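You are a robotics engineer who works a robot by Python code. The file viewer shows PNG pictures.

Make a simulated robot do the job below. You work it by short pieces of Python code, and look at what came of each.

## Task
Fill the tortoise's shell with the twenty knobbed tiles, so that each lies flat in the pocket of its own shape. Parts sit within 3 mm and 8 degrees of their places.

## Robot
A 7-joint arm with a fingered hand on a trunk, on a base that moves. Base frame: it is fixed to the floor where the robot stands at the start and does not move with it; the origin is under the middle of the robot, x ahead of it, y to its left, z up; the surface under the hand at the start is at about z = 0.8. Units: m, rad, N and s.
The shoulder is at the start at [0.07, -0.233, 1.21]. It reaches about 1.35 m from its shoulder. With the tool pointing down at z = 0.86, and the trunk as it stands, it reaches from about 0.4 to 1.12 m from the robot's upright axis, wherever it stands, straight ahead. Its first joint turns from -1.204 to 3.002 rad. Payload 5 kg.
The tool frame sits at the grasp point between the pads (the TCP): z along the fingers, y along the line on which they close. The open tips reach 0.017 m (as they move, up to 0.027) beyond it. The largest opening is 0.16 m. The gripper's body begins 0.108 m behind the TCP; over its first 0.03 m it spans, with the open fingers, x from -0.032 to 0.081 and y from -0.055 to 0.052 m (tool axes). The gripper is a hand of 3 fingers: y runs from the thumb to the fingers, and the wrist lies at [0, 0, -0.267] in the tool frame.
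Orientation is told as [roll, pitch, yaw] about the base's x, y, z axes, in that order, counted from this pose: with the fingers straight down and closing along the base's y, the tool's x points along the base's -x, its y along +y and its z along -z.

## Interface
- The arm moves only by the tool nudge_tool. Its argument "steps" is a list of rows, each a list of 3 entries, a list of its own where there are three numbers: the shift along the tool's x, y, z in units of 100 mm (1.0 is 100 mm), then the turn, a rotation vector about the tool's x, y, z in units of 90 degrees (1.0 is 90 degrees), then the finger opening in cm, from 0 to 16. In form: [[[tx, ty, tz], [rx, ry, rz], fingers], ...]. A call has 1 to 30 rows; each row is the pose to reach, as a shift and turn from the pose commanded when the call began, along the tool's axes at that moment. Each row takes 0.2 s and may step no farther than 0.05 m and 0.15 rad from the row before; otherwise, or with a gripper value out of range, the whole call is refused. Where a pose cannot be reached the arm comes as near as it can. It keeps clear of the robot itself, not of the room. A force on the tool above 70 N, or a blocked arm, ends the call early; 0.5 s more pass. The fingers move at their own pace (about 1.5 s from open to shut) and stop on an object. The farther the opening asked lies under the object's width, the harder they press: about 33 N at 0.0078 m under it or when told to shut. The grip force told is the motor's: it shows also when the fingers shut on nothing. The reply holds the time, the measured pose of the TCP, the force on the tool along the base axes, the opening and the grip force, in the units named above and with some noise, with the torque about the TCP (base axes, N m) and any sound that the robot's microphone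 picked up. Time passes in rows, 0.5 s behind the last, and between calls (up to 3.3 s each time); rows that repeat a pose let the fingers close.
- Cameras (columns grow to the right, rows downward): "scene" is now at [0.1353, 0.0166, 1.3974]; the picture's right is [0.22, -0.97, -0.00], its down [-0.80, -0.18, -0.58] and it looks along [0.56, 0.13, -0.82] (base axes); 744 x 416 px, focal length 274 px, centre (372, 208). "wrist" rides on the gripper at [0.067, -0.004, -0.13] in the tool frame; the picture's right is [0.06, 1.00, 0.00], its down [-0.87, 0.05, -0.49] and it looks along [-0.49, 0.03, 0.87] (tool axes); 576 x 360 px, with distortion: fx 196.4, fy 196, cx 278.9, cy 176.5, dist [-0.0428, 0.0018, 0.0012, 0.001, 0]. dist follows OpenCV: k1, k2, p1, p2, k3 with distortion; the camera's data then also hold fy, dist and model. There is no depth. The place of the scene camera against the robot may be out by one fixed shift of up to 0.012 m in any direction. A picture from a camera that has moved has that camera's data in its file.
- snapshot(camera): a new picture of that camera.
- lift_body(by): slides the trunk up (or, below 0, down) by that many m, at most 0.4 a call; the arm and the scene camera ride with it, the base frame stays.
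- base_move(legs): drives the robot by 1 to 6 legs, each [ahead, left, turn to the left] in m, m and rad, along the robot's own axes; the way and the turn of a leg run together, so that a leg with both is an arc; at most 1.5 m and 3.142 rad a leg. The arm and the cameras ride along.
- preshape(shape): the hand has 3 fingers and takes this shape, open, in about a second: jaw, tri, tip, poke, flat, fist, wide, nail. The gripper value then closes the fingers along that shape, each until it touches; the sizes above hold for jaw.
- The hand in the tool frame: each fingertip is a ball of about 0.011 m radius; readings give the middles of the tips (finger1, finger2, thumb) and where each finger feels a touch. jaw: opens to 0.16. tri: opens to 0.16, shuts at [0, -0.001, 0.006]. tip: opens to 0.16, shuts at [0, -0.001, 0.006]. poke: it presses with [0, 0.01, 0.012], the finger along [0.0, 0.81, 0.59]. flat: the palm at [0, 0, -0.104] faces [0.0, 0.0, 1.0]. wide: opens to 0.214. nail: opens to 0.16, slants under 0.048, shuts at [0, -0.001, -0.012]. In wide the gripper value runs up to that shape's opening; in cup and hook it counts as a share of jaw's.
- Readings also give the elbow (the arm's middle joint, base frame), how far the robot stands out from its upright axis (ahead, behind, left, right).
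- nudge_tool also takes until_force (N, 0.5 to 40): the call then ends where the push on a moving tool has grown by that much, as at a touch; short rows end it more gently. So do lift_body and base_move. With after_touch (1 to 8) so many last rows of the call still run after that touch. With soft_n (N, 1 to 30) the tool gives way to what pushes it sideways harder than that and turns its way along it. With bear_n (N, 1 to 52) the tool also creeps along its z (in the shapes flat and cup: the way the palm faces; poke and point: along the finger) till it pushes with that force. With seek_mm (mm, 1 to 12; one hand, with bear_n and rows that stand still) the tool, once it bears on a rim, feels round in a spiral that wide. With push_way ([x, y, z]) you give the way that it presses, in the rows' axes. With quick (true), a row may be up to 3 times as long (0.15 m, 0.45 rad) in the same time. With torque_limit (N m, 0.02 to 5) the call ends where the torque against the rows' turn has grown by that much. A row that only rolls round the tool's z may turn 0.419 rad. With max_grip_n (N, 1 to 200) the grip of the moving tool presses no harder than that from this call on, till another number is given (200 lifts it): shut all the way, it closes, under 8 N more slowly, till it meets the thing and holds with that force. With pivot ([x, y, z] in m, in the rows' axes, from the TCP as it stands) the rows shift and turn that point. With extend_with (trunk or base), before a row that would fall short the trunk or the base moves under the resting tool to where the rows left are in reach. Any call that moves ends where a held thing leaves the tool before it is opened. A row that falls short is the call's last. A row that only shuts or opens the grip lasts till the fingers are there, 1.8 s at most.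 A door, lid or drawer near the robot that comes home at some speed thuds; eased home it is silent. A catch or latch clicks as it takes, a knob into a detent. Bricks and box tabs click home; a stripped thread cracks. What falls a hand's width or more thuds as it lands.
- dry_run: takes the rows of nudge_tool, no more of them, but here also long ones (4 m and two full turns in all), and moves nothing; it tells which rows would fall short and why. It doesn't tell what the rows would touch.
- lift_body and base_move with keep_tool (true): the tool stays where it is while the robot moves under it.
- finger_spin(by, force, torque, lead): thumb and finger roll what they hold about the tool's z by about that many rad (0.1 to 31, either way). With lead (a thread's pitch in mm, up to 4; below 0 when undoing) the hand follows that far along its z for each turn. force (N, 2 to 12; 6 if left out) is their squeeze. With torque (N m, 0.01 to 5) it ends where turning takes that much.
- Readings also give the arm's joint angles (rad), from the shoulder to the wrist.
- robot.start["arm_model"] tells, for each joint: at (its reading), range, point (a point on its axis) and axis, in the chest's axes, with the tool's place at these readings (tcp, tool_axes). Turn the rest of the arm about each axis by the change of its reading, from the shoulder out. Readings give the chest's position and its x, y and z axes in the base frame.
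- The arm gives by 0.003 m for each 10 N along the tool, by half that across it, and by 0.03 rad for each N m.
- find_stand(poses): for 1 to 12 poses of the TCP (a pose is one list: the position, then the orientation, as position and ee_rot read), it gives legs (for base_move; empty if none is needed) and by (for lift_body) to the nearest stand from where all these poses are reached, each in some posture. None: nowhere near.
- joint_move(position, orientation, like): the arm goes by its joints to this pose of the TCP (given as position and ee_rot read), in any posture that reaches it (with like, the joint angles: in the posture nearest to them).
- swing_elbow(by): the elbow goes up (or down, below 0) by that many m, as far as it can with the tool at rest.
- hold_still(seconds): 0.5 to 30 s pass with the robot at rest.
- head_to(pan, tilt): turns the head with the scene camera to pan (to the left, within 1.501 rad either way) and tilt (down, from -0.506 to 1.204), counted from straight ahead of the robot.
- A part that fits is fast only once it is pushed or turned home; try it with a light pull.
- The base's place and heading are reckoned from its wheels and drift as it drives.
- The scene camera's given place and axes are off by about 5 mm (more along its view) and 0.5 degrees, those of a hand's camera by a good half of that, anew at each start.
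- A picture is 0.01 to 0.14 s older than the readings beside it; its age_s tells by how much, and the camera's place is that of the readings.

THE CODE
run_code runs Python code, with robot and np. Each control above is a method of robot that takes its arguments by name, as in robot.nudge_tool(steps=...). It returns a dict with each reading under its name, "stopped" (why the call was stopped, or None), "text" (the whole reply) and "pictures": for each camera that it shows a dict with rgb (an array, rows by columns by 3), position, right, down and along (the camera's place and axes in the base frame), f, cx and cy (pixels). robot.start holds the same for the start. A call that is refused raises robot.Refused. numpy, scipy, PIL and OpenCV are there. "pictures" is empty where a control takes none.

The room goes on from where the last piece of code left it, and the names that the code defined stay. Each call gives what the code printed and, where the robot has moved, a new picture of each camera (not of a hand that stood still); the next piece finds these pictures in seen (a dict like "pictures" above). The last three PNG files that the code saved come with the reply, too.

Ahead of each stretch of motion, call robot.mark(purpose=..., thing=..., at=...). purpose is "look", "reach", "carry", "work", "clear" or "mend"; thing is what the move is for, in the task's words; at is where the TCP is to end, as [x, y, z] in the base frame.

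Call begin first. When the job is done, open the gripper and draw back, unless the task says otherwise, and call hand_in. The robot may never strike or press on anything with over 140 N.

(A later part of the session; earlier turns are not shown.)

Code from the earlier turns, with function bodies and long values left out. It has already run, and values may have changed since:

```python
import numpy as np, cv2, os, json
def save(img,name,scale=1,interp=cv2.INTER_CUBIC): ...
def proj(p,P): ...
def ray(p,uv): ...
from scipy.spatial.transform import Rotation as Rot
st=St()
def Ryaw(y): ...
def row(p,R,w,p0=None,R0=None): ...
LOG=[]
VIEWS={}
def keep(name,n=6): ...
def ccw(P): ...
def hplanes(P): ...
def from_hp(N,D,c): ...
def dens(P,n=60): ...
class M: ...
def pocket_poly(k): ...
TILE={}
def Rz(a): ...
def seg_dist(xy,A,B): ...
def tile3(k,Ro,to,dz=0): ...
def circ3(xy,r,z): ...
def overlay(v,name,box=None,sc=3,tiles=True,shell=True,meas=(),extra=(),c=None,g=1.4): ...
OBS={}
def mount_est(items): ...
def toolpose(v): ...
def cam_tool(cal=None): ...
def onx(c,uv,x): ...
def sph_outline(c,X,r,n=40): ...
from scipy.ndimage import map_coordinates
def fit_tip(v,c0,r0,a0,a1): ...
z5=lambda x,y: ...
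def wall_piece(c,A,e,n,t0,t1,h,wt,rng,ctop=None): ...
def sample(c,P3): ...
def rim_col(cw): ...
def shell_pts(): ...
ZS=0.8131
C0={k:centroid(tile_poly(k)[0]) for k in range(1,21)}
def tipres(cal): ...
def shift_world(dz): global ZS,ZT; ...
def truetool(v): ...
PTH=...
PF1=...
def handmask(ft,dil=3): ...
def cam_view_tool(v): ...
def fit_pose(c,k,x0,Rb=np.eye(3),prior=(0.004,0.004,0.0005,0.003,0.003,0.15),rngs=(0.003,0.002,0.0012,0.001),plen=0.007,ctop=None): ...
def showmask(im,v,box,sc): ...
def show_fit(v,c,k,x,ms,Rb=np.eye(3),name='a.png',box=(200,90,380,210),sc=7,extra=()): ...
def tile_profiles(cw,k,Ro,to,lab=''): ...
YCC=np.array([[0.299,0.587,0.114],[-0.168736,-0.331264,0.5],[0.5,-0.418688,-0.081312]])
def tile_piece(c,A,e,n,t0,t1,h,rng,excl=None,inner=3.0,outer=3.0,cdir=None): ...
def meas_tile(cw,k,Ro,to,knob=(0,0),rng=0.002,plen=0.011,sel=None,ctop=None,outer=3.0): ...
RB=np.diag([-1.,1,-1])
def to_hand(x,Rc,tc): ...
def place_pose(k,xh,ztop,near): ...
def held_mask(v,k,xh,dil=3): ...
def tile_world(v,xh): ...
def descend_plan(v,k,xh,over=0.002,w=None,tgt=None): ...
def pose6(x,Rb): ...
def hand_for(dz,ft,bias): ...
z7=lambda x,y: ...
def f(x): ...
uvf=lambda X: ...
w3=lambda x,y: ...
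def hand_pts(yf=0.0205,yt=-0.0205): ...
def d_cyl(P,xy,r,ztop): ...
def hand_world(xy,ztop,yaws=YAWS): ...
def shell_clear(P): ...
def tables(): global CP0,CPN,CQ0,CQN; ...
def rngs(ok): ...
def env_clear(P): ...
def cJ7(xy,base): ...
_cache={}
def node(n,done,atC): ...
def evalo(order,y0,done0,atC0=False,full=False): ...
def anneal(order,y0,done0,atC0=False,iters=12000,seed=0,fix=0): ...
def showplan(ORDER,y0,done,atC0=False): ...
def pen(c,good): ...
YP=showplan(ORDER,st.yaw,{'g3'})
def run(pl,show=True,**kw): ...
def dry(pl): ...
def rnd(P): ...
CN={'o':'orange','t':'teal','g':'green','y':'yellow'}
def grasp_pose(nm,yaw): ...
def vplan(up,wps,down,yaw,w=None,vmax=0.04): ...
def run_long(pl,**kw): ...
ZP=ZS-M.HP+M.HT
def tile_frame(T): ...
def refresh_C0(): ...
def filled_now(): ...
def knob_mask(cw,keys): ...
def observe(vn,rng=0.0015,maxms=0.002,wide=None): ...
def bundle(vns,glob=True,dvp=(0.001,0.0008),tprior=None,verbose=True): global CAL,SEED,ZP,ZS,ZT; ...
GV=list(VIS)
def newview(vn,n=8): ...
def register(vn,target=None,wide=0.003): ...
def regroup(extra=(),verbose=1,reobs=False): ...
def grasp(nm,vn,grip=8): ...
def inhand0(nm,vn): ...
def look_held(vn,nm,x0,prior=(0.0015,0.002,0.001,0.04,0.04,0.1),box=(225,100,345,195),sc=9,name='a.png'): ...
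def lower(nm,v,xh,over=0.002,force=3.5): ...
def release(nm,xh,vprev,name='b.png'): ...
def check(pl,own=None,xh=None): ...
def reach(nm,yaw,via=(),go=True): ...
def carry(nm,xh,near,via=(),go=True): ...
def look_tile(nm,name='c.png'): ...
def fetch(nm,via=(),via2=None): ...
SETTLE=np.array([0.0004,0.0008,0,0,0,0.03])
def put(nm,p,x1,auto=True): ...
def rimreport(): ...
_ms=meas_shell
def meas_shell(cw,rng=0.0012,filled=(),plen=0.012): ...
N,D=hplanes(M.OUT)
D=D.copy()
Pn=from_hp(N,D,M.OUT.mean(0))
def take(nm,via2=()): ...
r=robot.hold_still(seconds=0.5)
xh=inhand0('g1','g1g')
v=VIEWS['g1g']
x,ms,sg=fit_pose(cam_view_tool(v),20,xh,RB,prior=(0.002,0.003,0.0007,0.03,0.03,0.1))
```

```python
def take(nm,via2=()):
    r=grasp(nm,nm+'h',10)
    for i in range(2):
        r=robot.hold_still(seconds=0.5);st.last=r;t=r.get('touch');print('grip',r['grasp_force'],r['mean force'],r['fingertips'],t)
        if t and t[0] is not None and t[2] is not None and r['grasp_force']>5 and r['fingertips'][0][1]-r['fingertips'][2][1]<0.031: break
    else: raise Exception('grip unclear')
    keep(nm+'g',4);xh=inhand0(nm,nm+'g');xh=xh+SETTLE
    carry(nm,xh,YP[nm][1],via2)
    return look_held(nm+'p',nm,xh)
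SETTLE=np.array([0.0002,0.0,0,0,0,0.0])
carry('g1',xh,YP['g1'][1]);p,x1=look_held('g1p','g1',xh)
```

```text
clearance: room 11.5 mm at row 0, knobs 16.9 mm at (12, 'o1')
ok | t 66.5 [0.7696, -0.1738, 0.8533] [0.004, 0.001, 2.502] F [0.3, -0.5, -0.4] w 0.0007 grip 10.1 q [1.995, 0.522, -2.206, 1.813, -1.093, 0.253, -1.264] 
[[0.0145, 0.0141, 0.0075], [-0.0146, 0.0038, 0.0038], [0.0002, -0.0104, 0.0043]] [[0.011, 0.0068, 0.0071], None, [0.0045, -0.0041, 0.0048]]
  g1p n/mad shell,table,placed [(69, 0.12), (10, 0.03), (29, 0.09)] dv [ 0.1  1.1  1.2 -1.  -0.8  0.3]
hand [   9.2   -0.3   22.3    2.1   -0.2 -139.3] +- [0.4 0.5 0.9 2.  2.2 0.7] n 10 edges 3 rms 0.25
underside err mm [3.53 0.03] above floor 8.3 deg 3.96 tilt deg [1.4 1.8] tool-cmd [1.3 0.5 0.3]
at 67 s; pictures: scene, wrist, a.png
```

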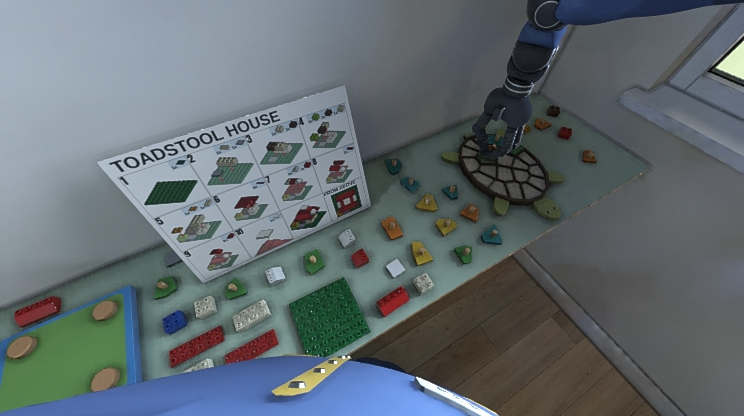

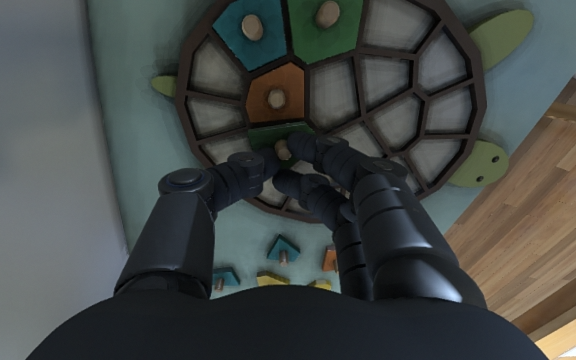

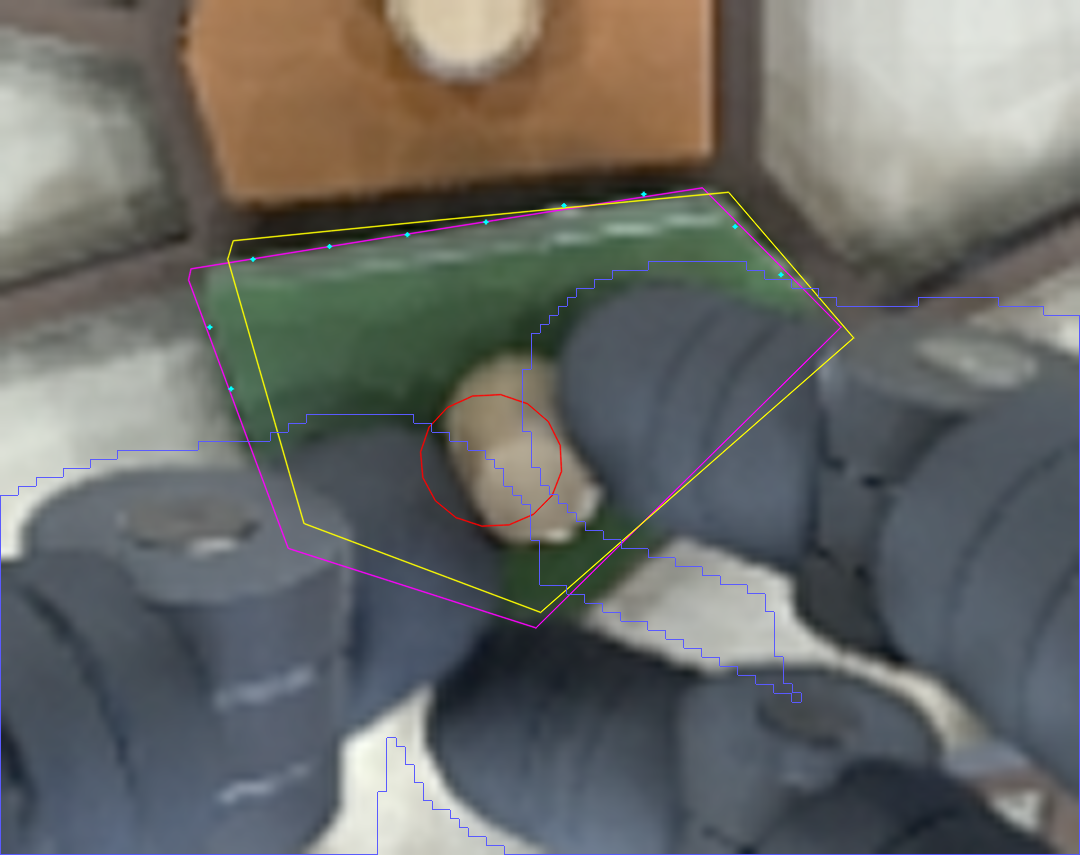

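```python
def knob_hull(c,Ro,to):
    t=np.linspace(0,2*np.pi,40,endpoint=False);C=np.c_[np.cos(t),np.sin(t)]
    P=np.r_[np.c_[C*M.KR,np.zeros(40)],np.c_[C*M.KR,np.full(40,M.KH-0.0009)],np.c_[C*(M.KR-0.0009),np.full(40,M.KH)]]
    uv=proj(c,P@Ro.T+to);return ccw(uv[cv2.convexHull(uv.astype(np.float32),returnPoints=False)[:,0]])
def occl_mask(ft,dil=0):
    ft=np.array(ft);ct=cam_tool();m=np.zeros((360,576),np.uint8)
    for P,ref,f_ in zip((PF1,PTH),([0.0149,0.0235,0.0058],[0,-0.024,0.0055]),ft[[0,2]]):
        sh=proj(ct,np.array([ref[0],f_[1],(ref[2]+f_[2])/2]))-proj(ct,np.array(ref));w=np.interp(np.linalg.norm(P-proj(ct,np.array(ref)),axis=1),[25,60,110,170],[1,0.85,0.45,0])
        cv2.fillPoly(m,[np.round((P+w[:,None]*sh)*8).astype(np.int32)],1,cv2.LINE_8,3)
    return m>0
def meas_knob(c,Ro,to,occ,rng=2.0):
    Hh=knob_hull(c,Ro,to);Q=dens(Hh,36);T_=np.roll(Q,-1,0)-np.roll(Q,1,0);T_/=np.linalg.norm(T_,axis=1,keepdims=True);Nn=np.c_[T_[:,1],-T_[:,0]]
    x0,y0=np.floor(Q.min(0)).astype(int)-8;x1,y1=np.ceil(Q.max(0)).astype(int)+9
    im=c['f32'][y0:y1,x0:x1].astype(float)@YCC.T;o=[];ss=np.arange(-rng-1,rng+1.01,0.1)
    for q,n,t in zip(Q,Nn,T_):
        if occ[int(round(q[1])),int(round(q[0]))] or occ[int(round(q[1]+n[1])),int(round(q[0]+n[0]))]: continue
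        P=q-[x0,y0]+ss[:,None,None]*n+np.array([-0.7,0,0.7])[None,:,None]*t
        pr=np.stack([map_coordinates(im[...,k],[P[...,1],P[...,0]],order=3,mode='nearest').mean(1) for k in range(3)],-1)
        g=np.gradient(pr,0.1,axis=0);sc=np.sqrt(np.minimum(g[:,0],0)**2+9*(g[:,1]**2+g[:,2]**2));sc[np.abs(ss)>rng]=0
        i=sc.argmax()
        if abs(ss[i])<rng-0.15 and sc[i]>4: o.append(dict(uv=q+ss[i]*n,knob=True,g=sc[i]))
    return o
def hull_dist(Hh,uv):
    n,d=hplanes(Hh);return (uv@n.T-d).max(1)
def fit_held(c,k,x0,ft,prior,starts=(0,-0.05,0.05),Rb=RB):
    x0=np.array(x0,float);pr=np.array(prior);occ=occl_mask(ft)
    def solve(x,ms,ks):
        if ms:
            d=ray(c,np.array([m['uv'] for m in ms]));N=np.array([m['n'] for m in ms]);A=np.array([m['A'] for m in ms])
        ku=np.array([m['uv'] for m in ks]).reshape(-1,2);sd=np.r_[[np.hypot(m['sd'],0.00012) for m in ms],np.full(len(ks),0.0004)]
        def f(x):
            Ro,to=pose6(x,Rb);r=np.zeros(0)
            if ms: o=Ro.T@(c['position']-to);dd=d@Ro;X=o[:2]-dd[:,:2]*(o[2]/dd[:,2:3]);r=((X-A)*N).sum(1)
            return np.r_[r,hull_dist(knob_hull(c,Ro,to),ku)*0.00078 if ks else []]
        for it in range(7):
            r=f(x)/sd;w=1/(1+(r/(2.0 if it>1 else 5))**2);Jm=np.array([(f(x+1e-5*e)/sd-r)/1e-5 for e in np.eye(6)]).T
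            H=Jm.T@(Jm*w[:,None])+np.diag(1/pr**2);x=x-np.linalg.solve(H,Jm.T@(w*r)+(x-x0)/pr**2)
        r=f(x)
        for m,ri,s in zip(ms+ks,r,sd): m['res']=ri;m['ok']=abs(ri)<2.5*s
        score=sum((2.0 if i<len(ms) else 0.7)*np.exp(-(ri/s/1.5)**2/2) for i,(ri,s) in enumerate(zip(r,sd)))-(((x-x0)/pr)**2).sum()/4
        return x,np.sqrt(np.diag(np.linalg.inv(H))),score
    xk=x0.copy()
    for rng in (3.0,2.0,1.5):
        ks=meas_knob(c,*pose6(xk,Rb),occ,rng)
        if len(ks)>4: xk,_,_=solve(xk,[],ks)
    best=None
    for s0 in starts:
        x=xk.copy();x[5]+=s0
        for rng in (0.0018,0.0012,0.001):
            ms=[m for m in meas_tile(c,k,*pose6(x,Rb),rng=rng,plen=0.006) if m['sd']<0.7*m['ms']];ks=meas_knob(c,*pose6(x,Rb),occ,1.5)
            x,sg,score=solve(x,ms,ks)
        if best is None or score>best[0]: best=(score,x,ms,ks,sg)
    return best[1:]
def look_held(vn,nm,x0,prior=(0.0015,0.002,0.0008,0.06,0.06,0.1),box=(225,100,345,195),sc=9,name='a.png',redo=False):
    k=TILE[nm]['k']
    if redo: p=VIEWS[vn]
    else:
        p=newview(vn);p['mask']=p['hmask']|held_mask(p,k,x0,4);p['cover']=(k,);register(vn)
    c=dict(cam_view_tool(p),mask=p['hmask']);x,ms,ks,sg=fit_held(c,k,x0,p['read']['fingertips'],prior);p['xh']=x
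    tw,a,Rw=tile_world(p,x);Rc,tc=truetool(p);bot=tw-Rw[:,2]*M.HT;sc_=np.array([1000,1000,1000,57.3,57.3,57.3])
    good=[m for m in ms if m['ok']];p['q']=dict(n=len(good),edges=len({m['lab'] for m in good}),nk=sum(m['ok'] for m in ks),bad=len(ms)-len(good),sg=sg)
    print('hand',np.round(x*sc_,1).tolist(),'+-',np.round(sg*sc_,1).tolist(),'edge pts',len(good),'/',len(ms),'edges',p['q']['edges'],'knob pts',p['q']['nk'],'/',len(ks))
    print('underside err mm',((bot[:2]-C0[k])*1000).round(2),'above floor',round((tw[2]-ZP)*1000,1),'deg',round(np.degrees(a),2),'tilt deg',np.degrees(Rw[:2,2]).round(1),'tool-cmd',((tc-p['cmd'][0])*1000).round(1))
    P=pocket_poly(k)[0];Ro,to=pose6(x,RB)
    im=overlay(p,None,box,sc,False,False,meas=ms+ks,c=c,g=1.7,extra=[(tile3(k,Ro,to),(255,0,255)),((np.c_[P,np.full(len(P),ZS)]-tc)@Rc,(255,255,0))])
    cv2.polylines(im,[np.round(((knob_hull(c,Ro,to)-box[:2]+.5)*sc-.5)*8).astype(np.int32)],True,(255,0,0),1,cv2.LINE_AA,3);p['im']=im
    if name: save(im,name)
    return p,x
np.set_printoptions(suppress=True,linewidth=160)
p,x1=look_held('g1p','g1',xh+[0.0005,0,0,0,0,0],redo=True)
for vn,nm,nme in (('t5p2','t5','b.png'),('o1p','o1','c.png')):
    print(vn,VIEWS[vn]['xh']*[1000,1000,1000,57.3,57.3,57.3]);look_held(vn,nm,np.r_[0.008,0.001,0.0188,0,0,VIEWS[vn]['xh'][5]-0.05],redo=True,name=nme)
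```

```text
hand [9.0, 2.6, 19.0, -3.3, -2.9, -140.7] +- [0.3, 0.4, 0.5, 1.7, 1.4, 0.5] edge pts 11 / 11 edges 4 knob pts 16 / 16
underside err mm [ 2.02 -0.07] above floor 11.7 deg 2.51 tilt deg [ 0.3 -4.1] tool-cmd [1.3 0.5 0.3]
t5p2 [ 8.83312445  2.68818638 18.5945727  -0.24414061 -0.70901784  4.77114973]
hand [8.9, 3.1, 18.3, -1.7, -1.3, 4.2] +- [0.2, 0.2, 0.4, 1.3, 0.9, 0.5] edge pts 11 / 11 edges 4 knob pts 18 / 18
underside err mm [-1.39 -0.63] above floor 10.4 deg 2.88 tilt deg [-1.2  1.6] tool-cmd [-1.1 -1.   0. ]
o1p [  7.65739745  -0.51100591  18.6635734   -1.09485227   0.78896672 -96.5186061 ]
hand [7.6, -0.5, 18.7, -1.1, 1.1, -96.6] +- [0.3, 0.2, 0.6, 1.2, 1.4, 0.6] edge pts 8 / 8 edges 3 knob pts 21 / 21
underside err mm [2.92 1.85] above floor 9.9 deg 5.47 tilt deg [-1.3  1. ] tool-cmd [ 1.1  1.6 -0.3]
at 67 s; pictures: a.png, b.png, c.png
```

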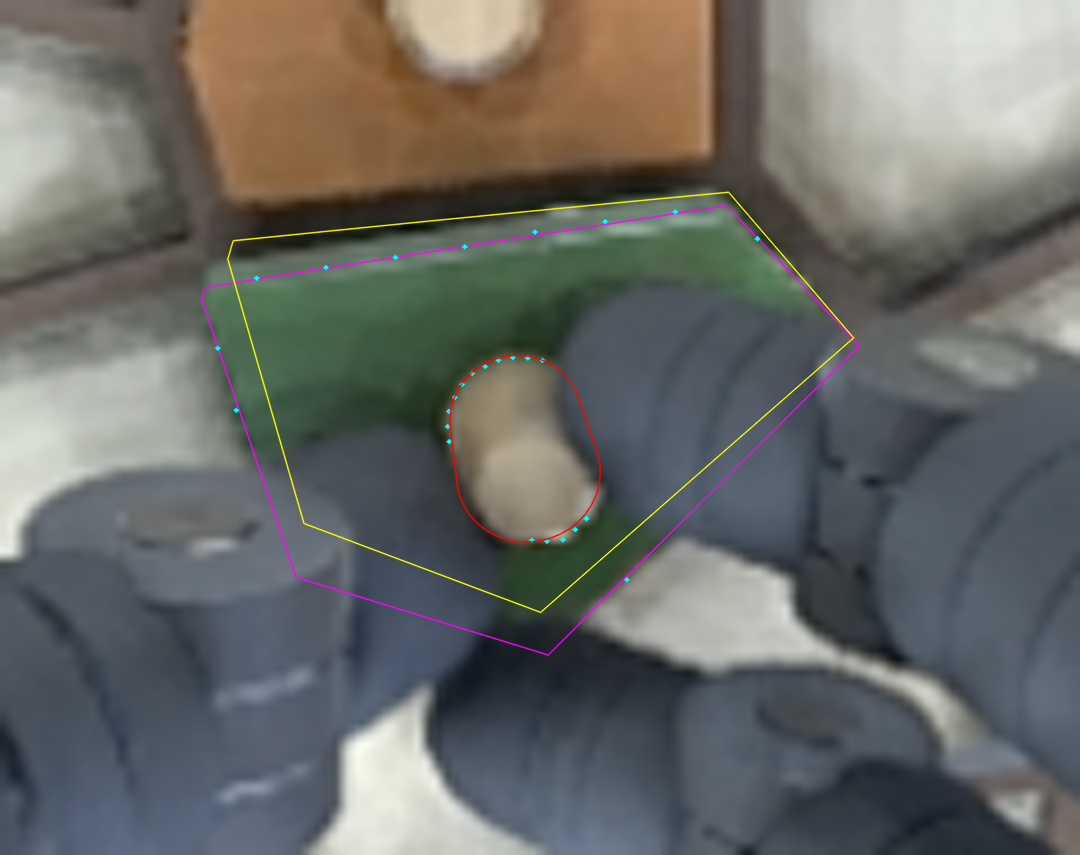

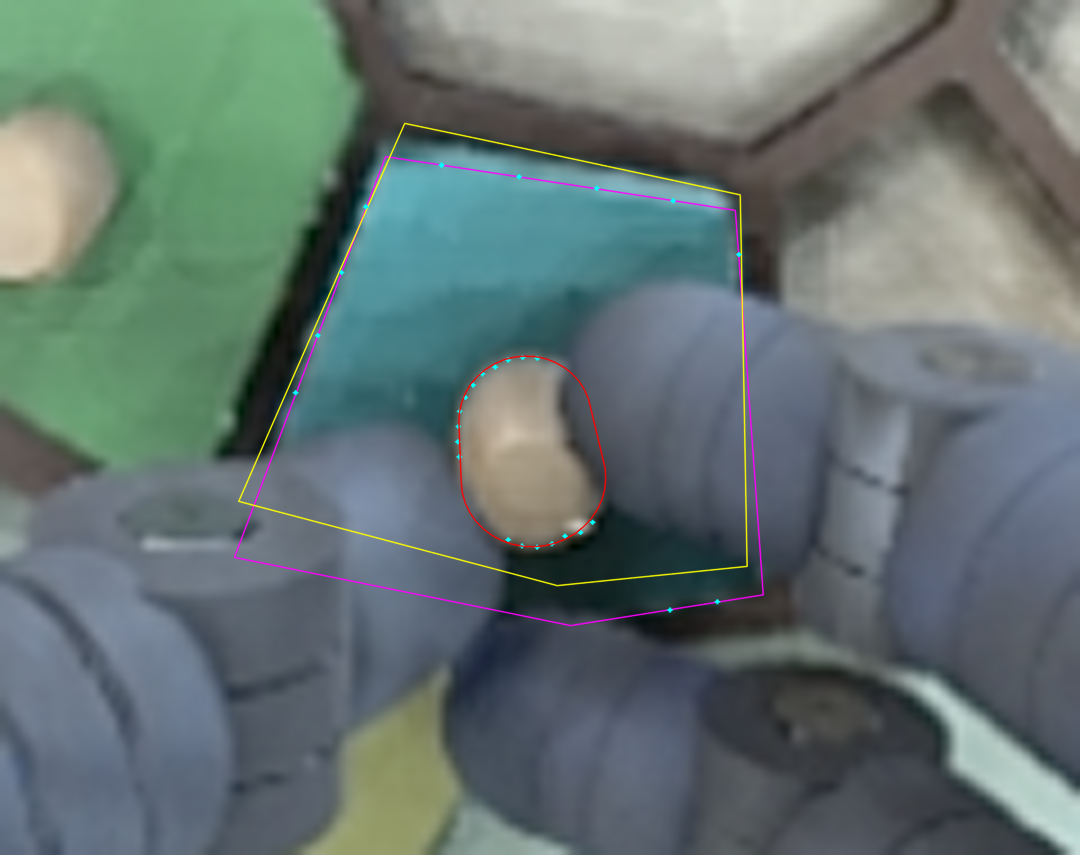

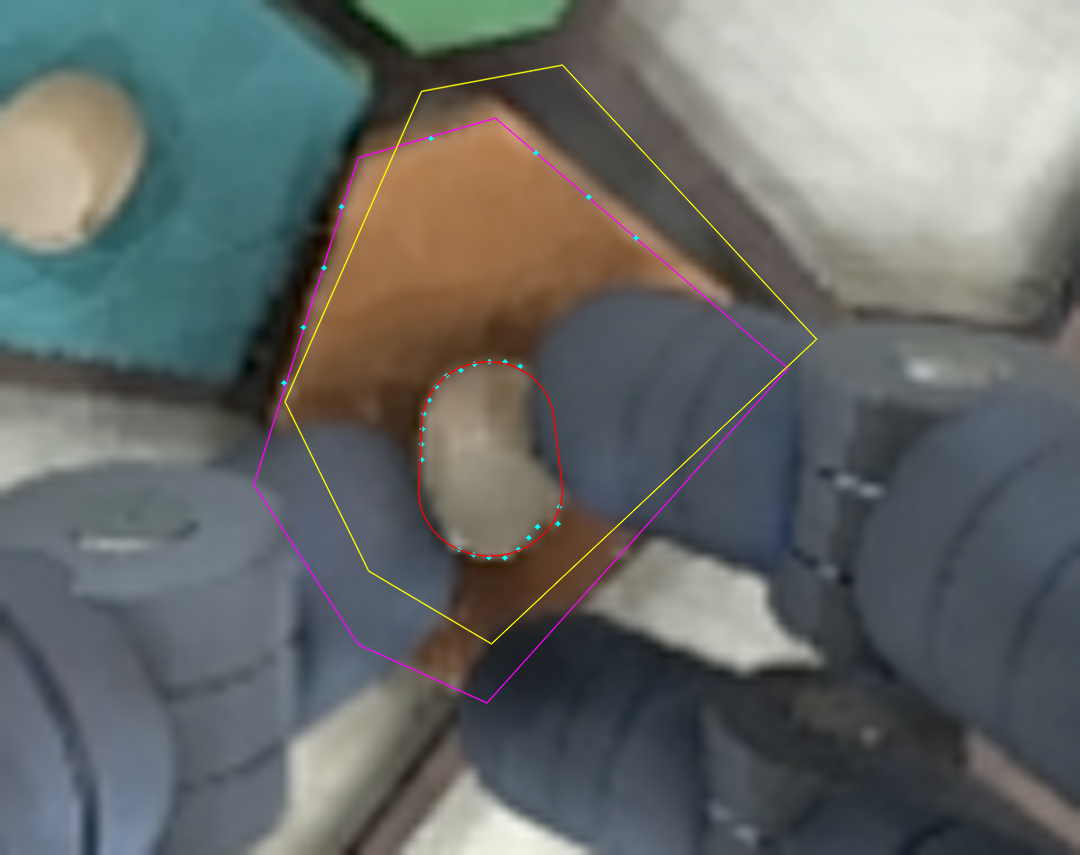

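```python
def fit_held(c,k,x0,ft,prior,starts=(0,-0.05,0.05),Rb=RB):
    x0=np.r_[x0,0,0];pr=np.r_[prior,0.00015,0.00015];occ=occl_mask(ft)
    def solve(x,ms,ks):
        if ms:
            d=ray(c,np.array([m['uv'] for m in ms]));N=np.array([m['n'] for m in ms]);A=np.array([m['A'] for m in ms])
            labs=[m['lab'] for m in ms];cnt=np.array([labs.count(l) for l in labs])
        ku=np.array([m['uv'] for m in ks]).reshape(-1,2);sd=np.r_[[np.hypot(m['sd'],0.00012) for m in ms],np.full(len(ks),0.00045)]
        def f(x):
            Ro,to=pose6(x,Rb);r=np.zeros(0)
            if ms: o=Ro.T@(c['position']-to);dd=d@Ro;X=o[:2]-dd[:,:2]*(o[2]/dd[:,2:3]);r=((X-A)*N).sum(1)-x[6]
            return np.r_[r,hull_dist(knob_hull(c,Ro,to),ku)*0.00078-x[7] if ks else []]
        for it in range(7):
            r=f(x)/sd;w=1/(1+(r/(2.0 if it>1 else 5))**2);Jm=np.array([(f(x+1e-5*e)/sd-r)/1e-5 for e in np.eye(8)]).T
            H=Jm.T@(Jm*w[:,None])+np.diag(1/pr**2);x=x-np.linalg.solve(H,Jm.T@(w*r)+(x-x0)/pr**2)
        r=f(x)
        for m,ri,s in zip(ms+ks,r,sd): m['res']=ri;m['ok']=abs(ri)<2.5*s
        score=sum((2.0 if i<len(ms) else 0.7)*np.exp(-(ri/s/1.5)**2/2) for i,(ri,s) in enumerate(zip(r,sd)))-(((x-x0)/pr)**2).sum()/4
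        return x,np.sqrt(np.diag(np.linalg.inv(H))),score
    xk=x0.copy()
    for rng in (3.0,2.0,1.5):
        ks=meas_knob(c,*pose6(xk,Rb),occ,rng)
        if len(ks)>4: xk,_,_=solve(xk,[],ks)
    best=None
    for s0 in starts:
        x=xk.copy();x[5]+=s0
        for rng in (0.0018,0.0012,0.001):
            ms=[m for m in meas_tile(c,k,*pose6(x,Rb),rng=rng,plen=0.006) if m['sd']<0.7*m['ms']];ks=meas_knob(c,*pose6(x,Rb),occ,1.5)
            x,sg,score=solve(x,ms,ks)
        if best is None or score>best[0]: best=(score,x[:6],ms,ks,sg[:6])
    return best[1:]
PRI=(0.0015,0.002,0.0005,0.06,0.06,0.1)
p,x1=look_held('g1p','g1',np.r_[0.008,0.0018,0.020,0,0,xh[5]],prior=PRI,redo=True,name='c.png')
def put(nm,p,x1,auto=True):
    r=lower(nm,p,x1);q,x3=look_held(nm+'d',nm,x1,prior=(0.0008,0.001,0.0006,0.08,0.08,0.06))
    tw,a,Rw=tile_world(q,x3);hb=tile3(TILE[nm]['k'],Rw,tw)[:,2]-ZP;print('corners above floor mm',(hb*1000).round(1))
    if auto and tw[2]-ZP<0.0025 and hb.max()<0.0038:
        e=release(nm,x3,q);return True,q,x3
    print('NOT RELEASED');return False,q,x3
ok,q,x3=put('g1',p,x1)
```

```text
hand [8.5, 2.5, 19.8, -2.6, -2.1, -140.5] +- [0.3, 0.4, 0.5, 1.7, 1.5, 0.6] edge pts 10 / 10 edges 4 knob pts 16 / 16
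underside err mm [ 1.72 -0.05] above floor 10.8 deg 2.73 tilt deg [ 0.1 -3.1] tool-cmd [1.3 0.5 0.3]
stopped in row 9: the force on the tool changed by as much a | t 69.6 [0.7675, -0.1732, 0.8431] [0.003, 0.0, 2.455] F [-0.1, 0.1, 0.3] w 0.0001 grip 9.5 q [1.977, 0.524, -2.201, 1.813, -1.091, 0.239, -1.218] 
expected z 0.8419 [[0.0145, 0.0141, 0.0075], [-0.0146, 0.0038, 0.0038], [-0.0001, -0.0114, 0.0052]] [[0.011, 0.0069, 0.0073], None, [0.0048, -0.005, 0.0063]]
  g1d n/mad shell,table,placed [(75, 0.16), (8, 0.09), (24, 0.09)] dv [-0.3  1.8  0.2 -0.4 -0.  -0.3]
hand [9.1, 2.2, 19.2, -1.5, -1.5, -143.5] +- [0.3, 0.3, 0.5, 1.4, 1.4, 0.7] edge pts 10 / 10 edges 4 knob pts 17 / 17
underside err mm [ 0.4  -0.27] above floor 0.6 deg -2.85 tilt deg [ 0.4 -1.9] tool-cmd [ 0.8  1.3 -1.2]
corners above floor mm [-0.3 -0.3  0.8  0.9  1.4  1.1]
ok | t 70.9 [0.7672, -0.1731, 0.8424] [0.003, 0.0, 2.455] F [0.5, 0.1, -0.8] w 0.02 grip 0.0 q [1.976, 0.524, -2.201, 1.812, -1.091, 0.237, -1.218] 
[[0.0152, 0.0202, 0.0064], [-0.0148, 0.0185, 0.0059], [-0.0003, -0.0216, 0.0033]] None
  g1r n/mad shell,table,placed [(75, 0.16), (10, 0.08), (24, 0.07)] dv [-0.7  0.7 -0.4  1.1 -0.6 -0.8]
placed: err mm [ 1.3 -0.8  1.1] tilt,turn deg [ 1.   1.  -1.7] n 7
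at 71 s; pictures: scene, wrist, c.png, a.png, b.png
```

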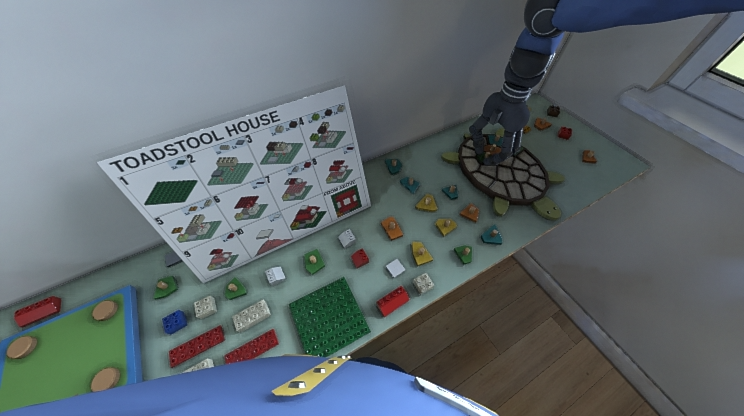

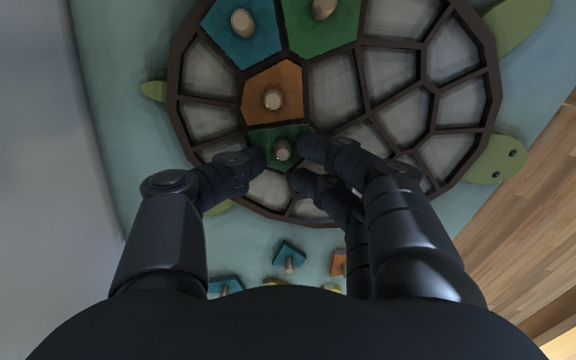

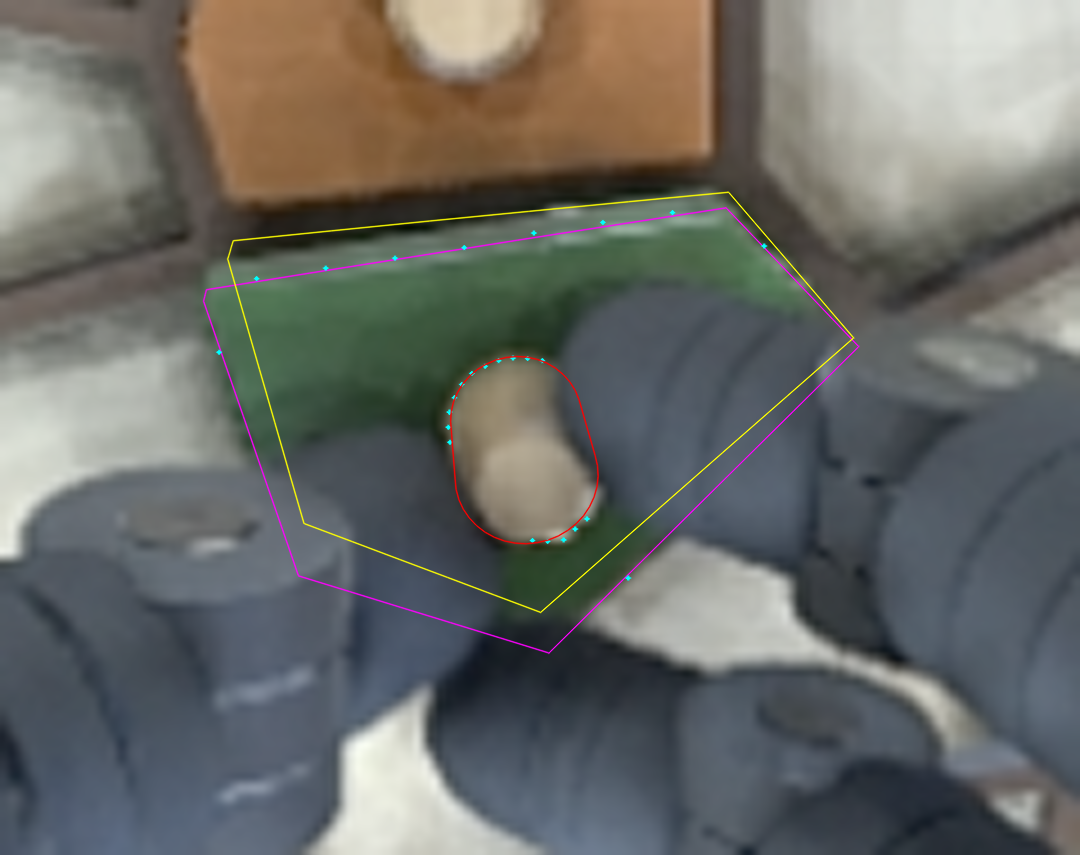

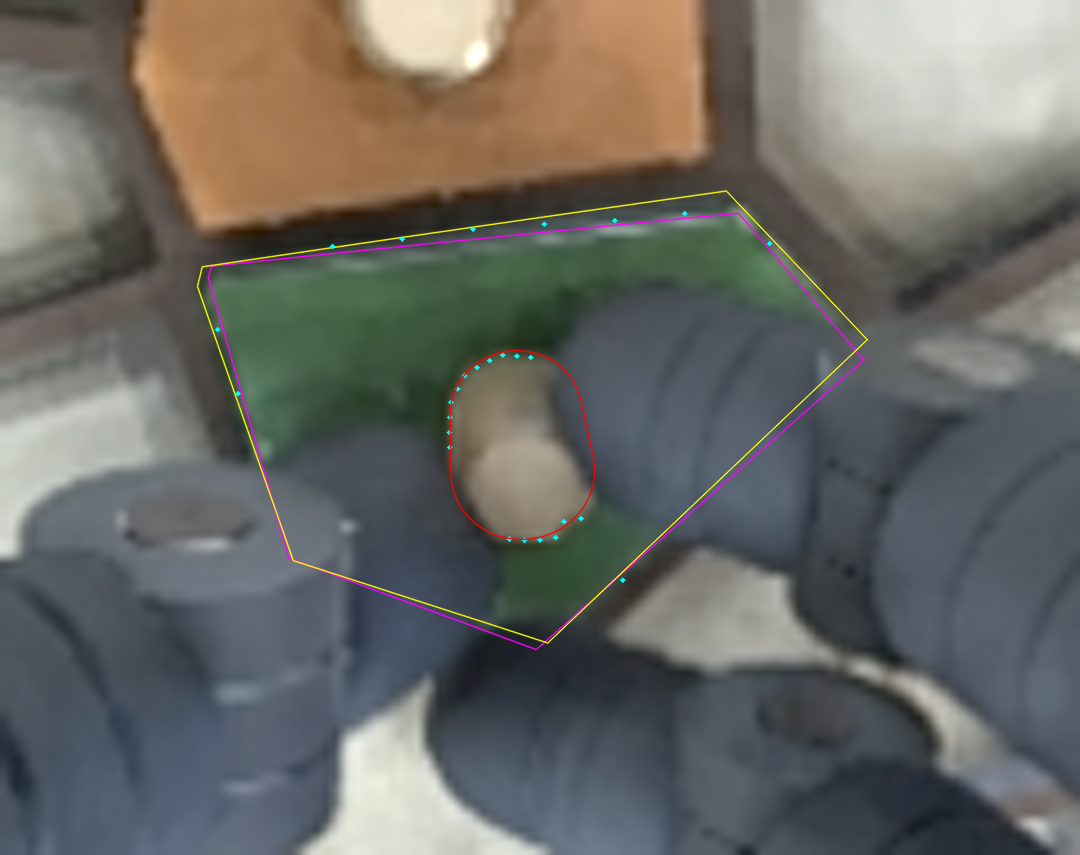

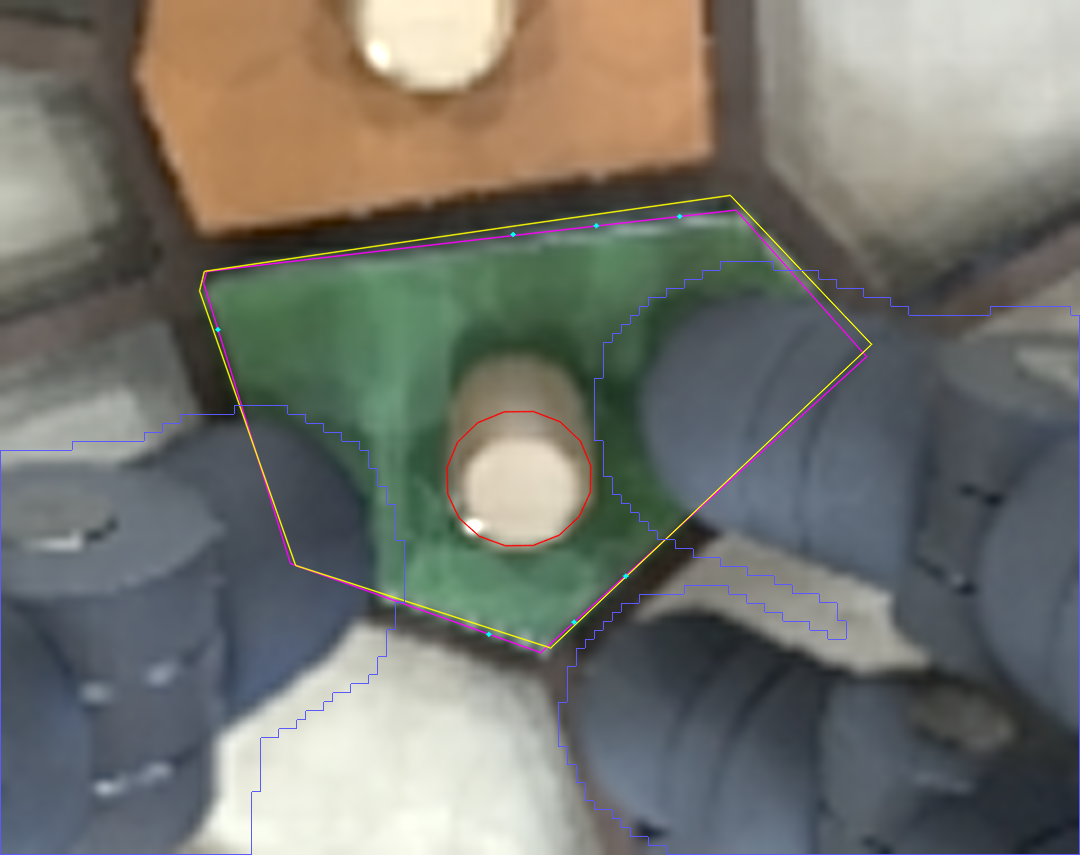

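```python
GRIP=8
def take(nm,via2=(),closed=False):
    if not closed: r=grasp(nm,nm+'h',GRIP)
    for i in range(2):
        r=robot.hold_still(seconds=0.5);st.last=r;t=r.get('touch');print('grip',r['grasp_force'],r['mean force'],r['fingertips'],t)
        if t and t[0] is not None and t[2] is not None and r['grasp_force']>4.5 and r['fingertips'][0][1]-r['fingertips'][2][1]<0.031: break
    else: raise Exception('grip unclear')
    v=keep(nm+'g',4);v['mask']=handmask(r['fingertips'],2);T_=TILE[nm];x0=np.r_[0.0078,0.0015,0.020,0,0,T_['th']-r['ee_rot'][2]]
    xh,ms,ks,sg=fit_held(cam_view_tool(v),T_['k'],x0,r['fingertips'],(0.0015,0.002,0.0005,0.01,0.01,0.05),starts=(0,))
    print('gripped',np.round(xh*[1000,1000,1000,57.3,57.3,57.3],1).tolist(),'turned',round(np.degrees(xh[5]-x0[5]),1))
    xh=xh+SETTLE;xh[2]=0.0198
    carry(nm,xh,YP[nm][1],via2)
    return look_held(nm+'p',nm,xh,prior=PRI)
SETTLE=np.array([0.0005,0.0004,0,0,0,0.035])
p,x1=fetch('o4')
```

```text
clearance: room 22.8 mm at row 12, knobs 25.1 mm at (0, 'o1')
ok | t 74.6 [0.8579, -0.4752, 0.8553] [0.001, 0.0, 2.705] F [0.3, 0.0, 0.6] w 0.02 grip 0.0 q [1.976, 0.778, -2.281, 1.45, -1.19, 0.325, -2.073] 
  o4h n/mad shell,table,placed [(11, 0.26), (23, 0.08), (14, 0.08)] dv [-1.   0.4  0.2  0.  -0.6 -1.3]
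knob in tool [ 8.   1.8 46.1] tool-cmd [0.7 1.3 0.4] n 9 edges 4 rms 0.13 z sd 0.27
grasp shift [ -0.4  -1.4 -26.4]
ok | t 76.8 [0.8585, -0.4778, 0.8281] [0.001, 0.0, 2.705] F [1.7, -0.5, 0.8] w 0.0065 grip 8.3 q [1.916, 0.794, -2.227, 1.436, -1.201, 0.283, -2.091] 
[[0.0147, 0.0128, 0.0063], [-0.015, 0.0083, 0.0045], [-0.0006, -0.0148, 0.0043]] [[0.0123, 0.0056, 0.0062], None, [0.0039, -0.0051, 0.0046]]
grip 7.9 [0.33, 0.04, 0.5] [[0.0147, 0.0128, 0.0063], [-0.0151, 0.0065, 0.0033], [0.0007, -0.0128, 0.004]] [[0.0108, 0.0067, 0.0062], None, [0.0037, -0.0042, 0.0045]]
gripped [6.4, 0.6, 20.1, -0.4, 0.0, -25.9] turned 7.2
clearance: room 21.9 mm at row 1, knobs 22.1 mm at (18, 'o1')
ok | t 81.9 [0.8296, -0.1406, 0.8536] [0.004, 0.003, 0.42] F [-0.8, -0.4, -0.5] w 0.0024 grip 8.3 q [1.862, 0.473, -2.035, 1.618, -1.229, 0.243, 0.707] 
[[0.0146, 0.0113, 0.0067], [-0.0151, 0.0041, 0.0038], [0.0004, -0.0134, 0.0042]] [[0.0112, 0.0052, 0.0065], None, [0.0039, -0.004, 0.0053]]
  o4p n/mad shell,table,placed [(29, 0.14), (32, 0.08), (50, 0.1)] dv [-0.2 -2.3 -0.3  0.2  0.2 -0.9]
hand [7.6, 1.2, 19.8, -5.3, -2.5, -24.3] +- [0.3, 0.4, 0.5, 1.7, 1.5, 0.8] edge pts 8 / 8 edges 4 knob pts 16 / 16
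underside err mm [-0.73 -3.67] above floor 10.5 deg -0.26 tilt deg [-4.2  3.7] tool-cmd [-1.5 -2.1  0.7]
at 82 s; pictures: scene, wrist, c.png, a.png
```

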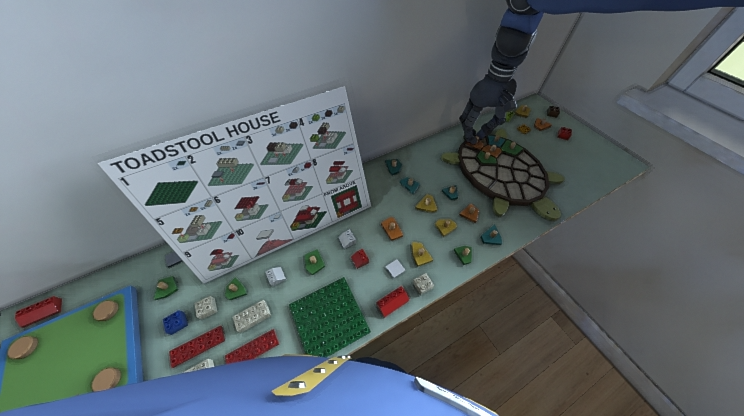

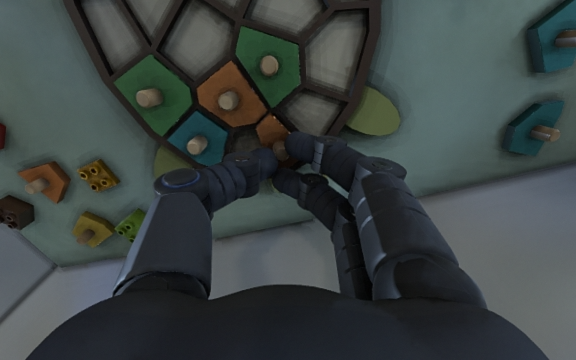

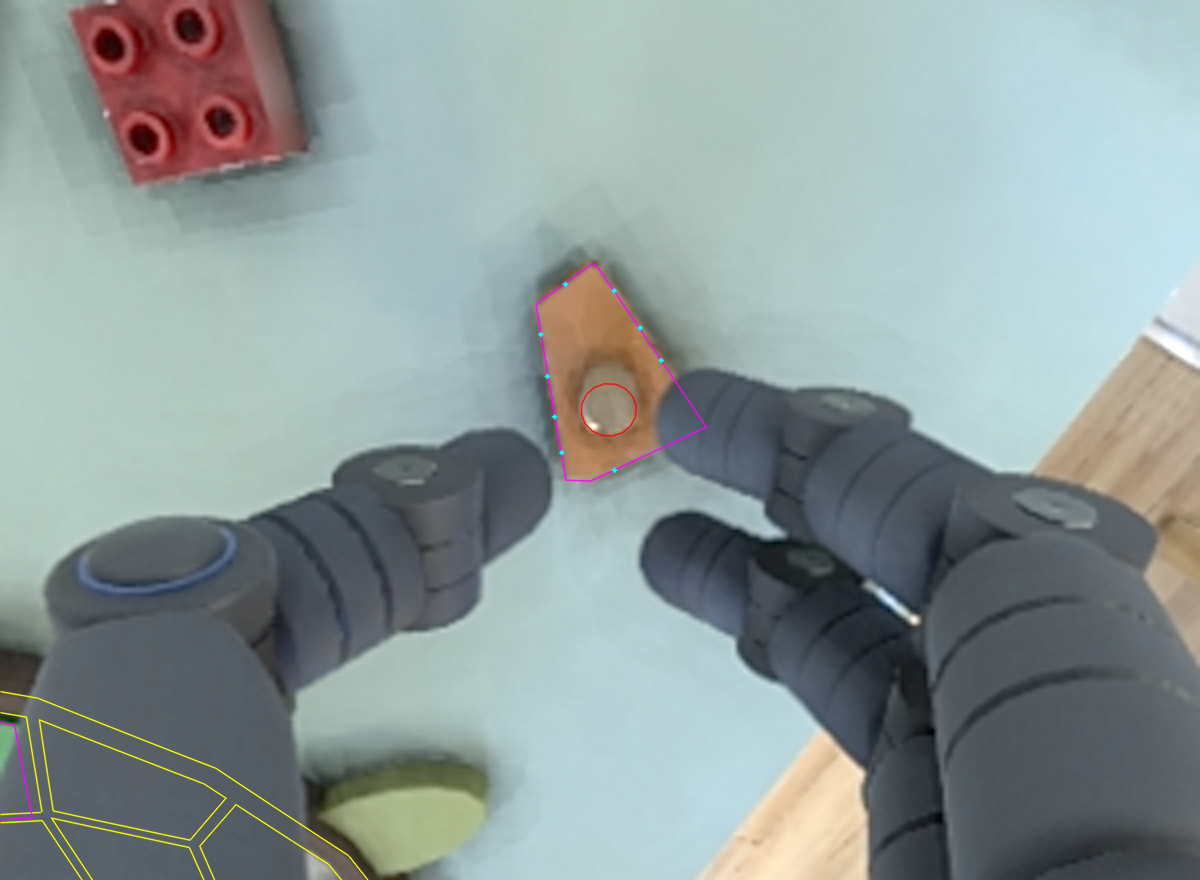

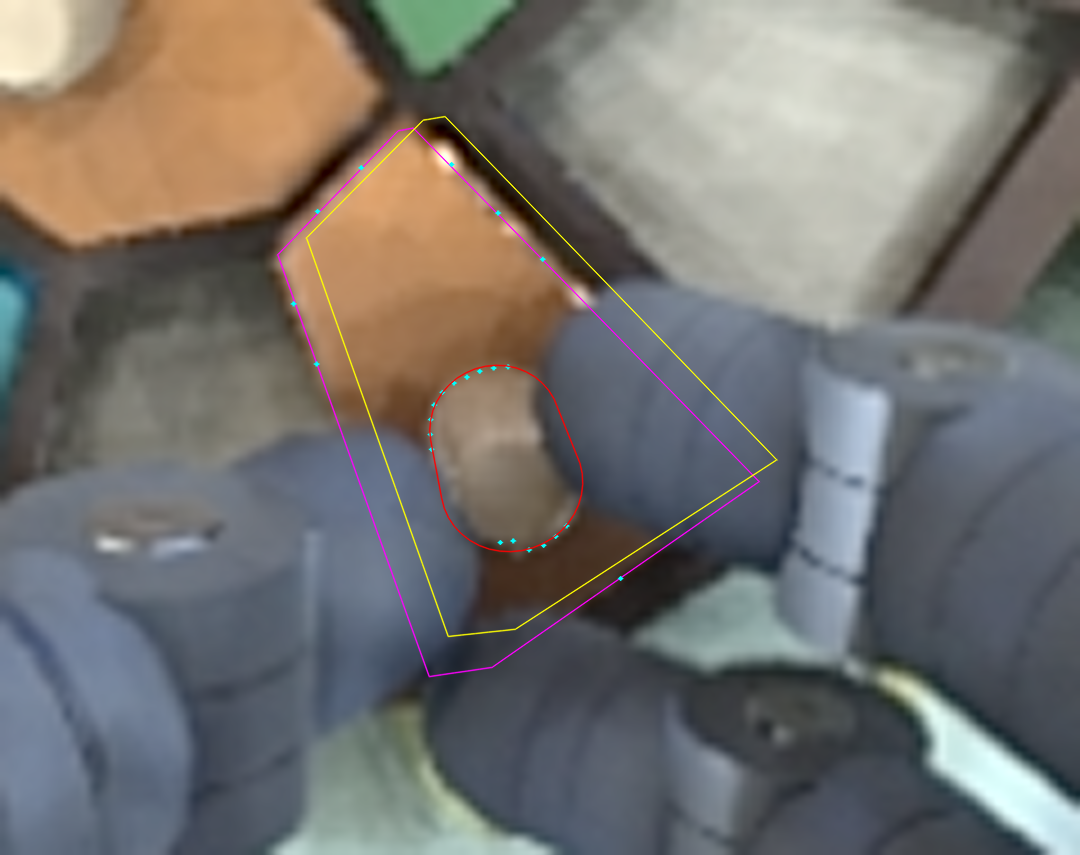

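```python
st.tilt=np.zeros(3)
def Rfull(y,t): return Rot.from_rotvec(t).as_matrix()@Ryaw(y)
def norm_pl(pl):
    "rows may carry a lean; without one, a present lean fades out after the first rows"
    n=len(pl);return [e if len(e)==4 else tuple(e)+(st.tilt*(1-np.clip((i-1)/3,0,1)) if n>5 else st.tilt,) for i,e in enumerate(pl)]
def run(pl,show=True,**kw):
    pl=norm_pl(pl);st.R=Rfull(st.yaw,st.tilt)
    rows=[row(p,Rfull(y,t),w) for p,y,w,t in pl]
    r=robot.nudge_tool(steps=rows,**kw); LOG.append({k:v for k,v in r.items() if k!='pictures'}); st.last=r
    p,y,w,t=pl[-1]
    if r['stopped'] is not None:
        import re
        m=re.search(r'row (\d+)',r['stopped']);i=min(int(m.group(1)),len(pl))-1 if m else len(pl)-1
        y=pl[max(i-1,0)][1];t=pl[max(i-1,0)][3];w=pl[i][2];p=np.array(r['position'])
    st.p=np.array(p,float);st.yaw=y;st.w=w;st.tilt=np.array(t,float);st.R=Rfull(y,t)
    if show: print((r['stopped'] or 'ok')[:40],'| t',r['clock'],r['position'],r['ee_rot'],'F',r['wrist_force'],'w',r['width'],'grip',r['grasp_force'],'q',r['joint angles'],[ (k,v) for k,v in r.items() if 'sound' in k or 'hear' in k] or '')
    if r['stopped'] is not None and 'until_force' not in kw: raise Exception(r['text'])
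    return r
def dry(pl):
    r=robot.dry_run(steps=[row(e[0],Ryaw(e[1]),e[2],st.p,Rfull(st.yaw,st.tilt)) for e in pl]);ok='every row is in reach' in r['text']
    if not ok: print(r['text'])
    return ok
def lower(nm,v,xh,over=0.002,force=3.5,lev=0.7):
    k=TILE[nm]['k'];tw,a,Rw=tile_world(v,xh);Rc,tc=truetool(v);st.p=tc.copy()
    rv=np.cross(Rw[:,2],[0,0,1.]);rv=rv*lev if np.linalg.norm(rv)>0.035 else rv*0
    Q=Rz(-a)@Rot.from_rotvec(rv).as_matrix();ref=tw-Rw[:,2]*M.HT*0.75
    d=np.r_[C0[k],ref[2]]+Q@(tc-ref)-tc;drop=tw[2]-ZP;gap=max(tw[2]-M.HT-ZS,0.001)
    zs=[gap*0.1,gap*0.3,gap*0.55]+list(np.arange(gap*0.55+0.0013,drop+over+0.0007,0.0014))
    t0=st.tilt.copy();rv2=Rz(-a)@rv
    pl=[(st.p+d*f_-[0,0,z],st.yaw-a*f_,st.w,t0+rv2*f_) for z,f_ in zip(zs,[0.6]+[1]*30)]
    robot.mark(purpose='carry',thing='%s tile into its pocket'%CN[nm[0]],at=rnd(st.p+d-[0,0,drop]))
    r=run(pl,until_force=force);print('expected z',round(tc[2]+d[2]-drop,4),r.get('touch'));return r
ok,q,x3=put('o4',p,x1)
```

```text
stopped in row 10: the force on the tool | t 85.1 [0.8319, -0.1389, 0.8428] [0.061, 0.032, 0.426] F [0.1, 0.1, 0.2] w 0.0028 grip 8.1 q [1.836, 0.471, -2.028, 1.569, -1.225, 0.297, 0.661] 
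expected z 0.8416 [[0.0103, 0.0062, 0.0062], None, [0.0038, -0.0048, 0.0049]]
  o4d n/mad shell,table,placed [(22, 0.11), (34, 0.08), (50, 0.09)] dv [-0.7 -0.6  0.6  0.3  0.3  0.8]
hand [7.8, 1.4, 20.0, -6.9, -4.2, -23.4] +- [0.3, 0.3, 0.5, 1.5, 1.3, 0.7] edge pts 8 / 8 edges 4 knob pts 18 / 18
underside err mm [ 0.48 -0.07] above floor 0.6 deg 0.94 tilt deg [-3.6  2. ] tool-cmd [ 0.5  0.2 -0.4]
corners above floor mm [ 1.6 -0.7 -0.   0.1  1.1  2. ]
ok | t 86.2 [0.8318, -0.1389, 0.8428] [0.061, 0.032, 0.426] F [0.7, -0.9, -0.3] w 0.0176 grip 0.0 q [1.836, 0.471, -2.028, 1.569, -1.225, 0.297, 0.661] 
[[0.0147, 0.0187, 0.0055], [-0.0156, 0.0182, 0.006], [-0.0003, -0.0209, 0.0041]] None
  o4r n/mad shell,table,placed [(21, 0.13), (34, 0.07), (49, 0.08)] dv [-0.6 -0.7  0.8  0.3  0.4  0.7]
placed: err mm [-0.3  0.9  1.6] tilt,turn deg [-2.6  0.2 -1.6] n 10
at 86 s; pictures: scene, wrist, a.png, b.png
```

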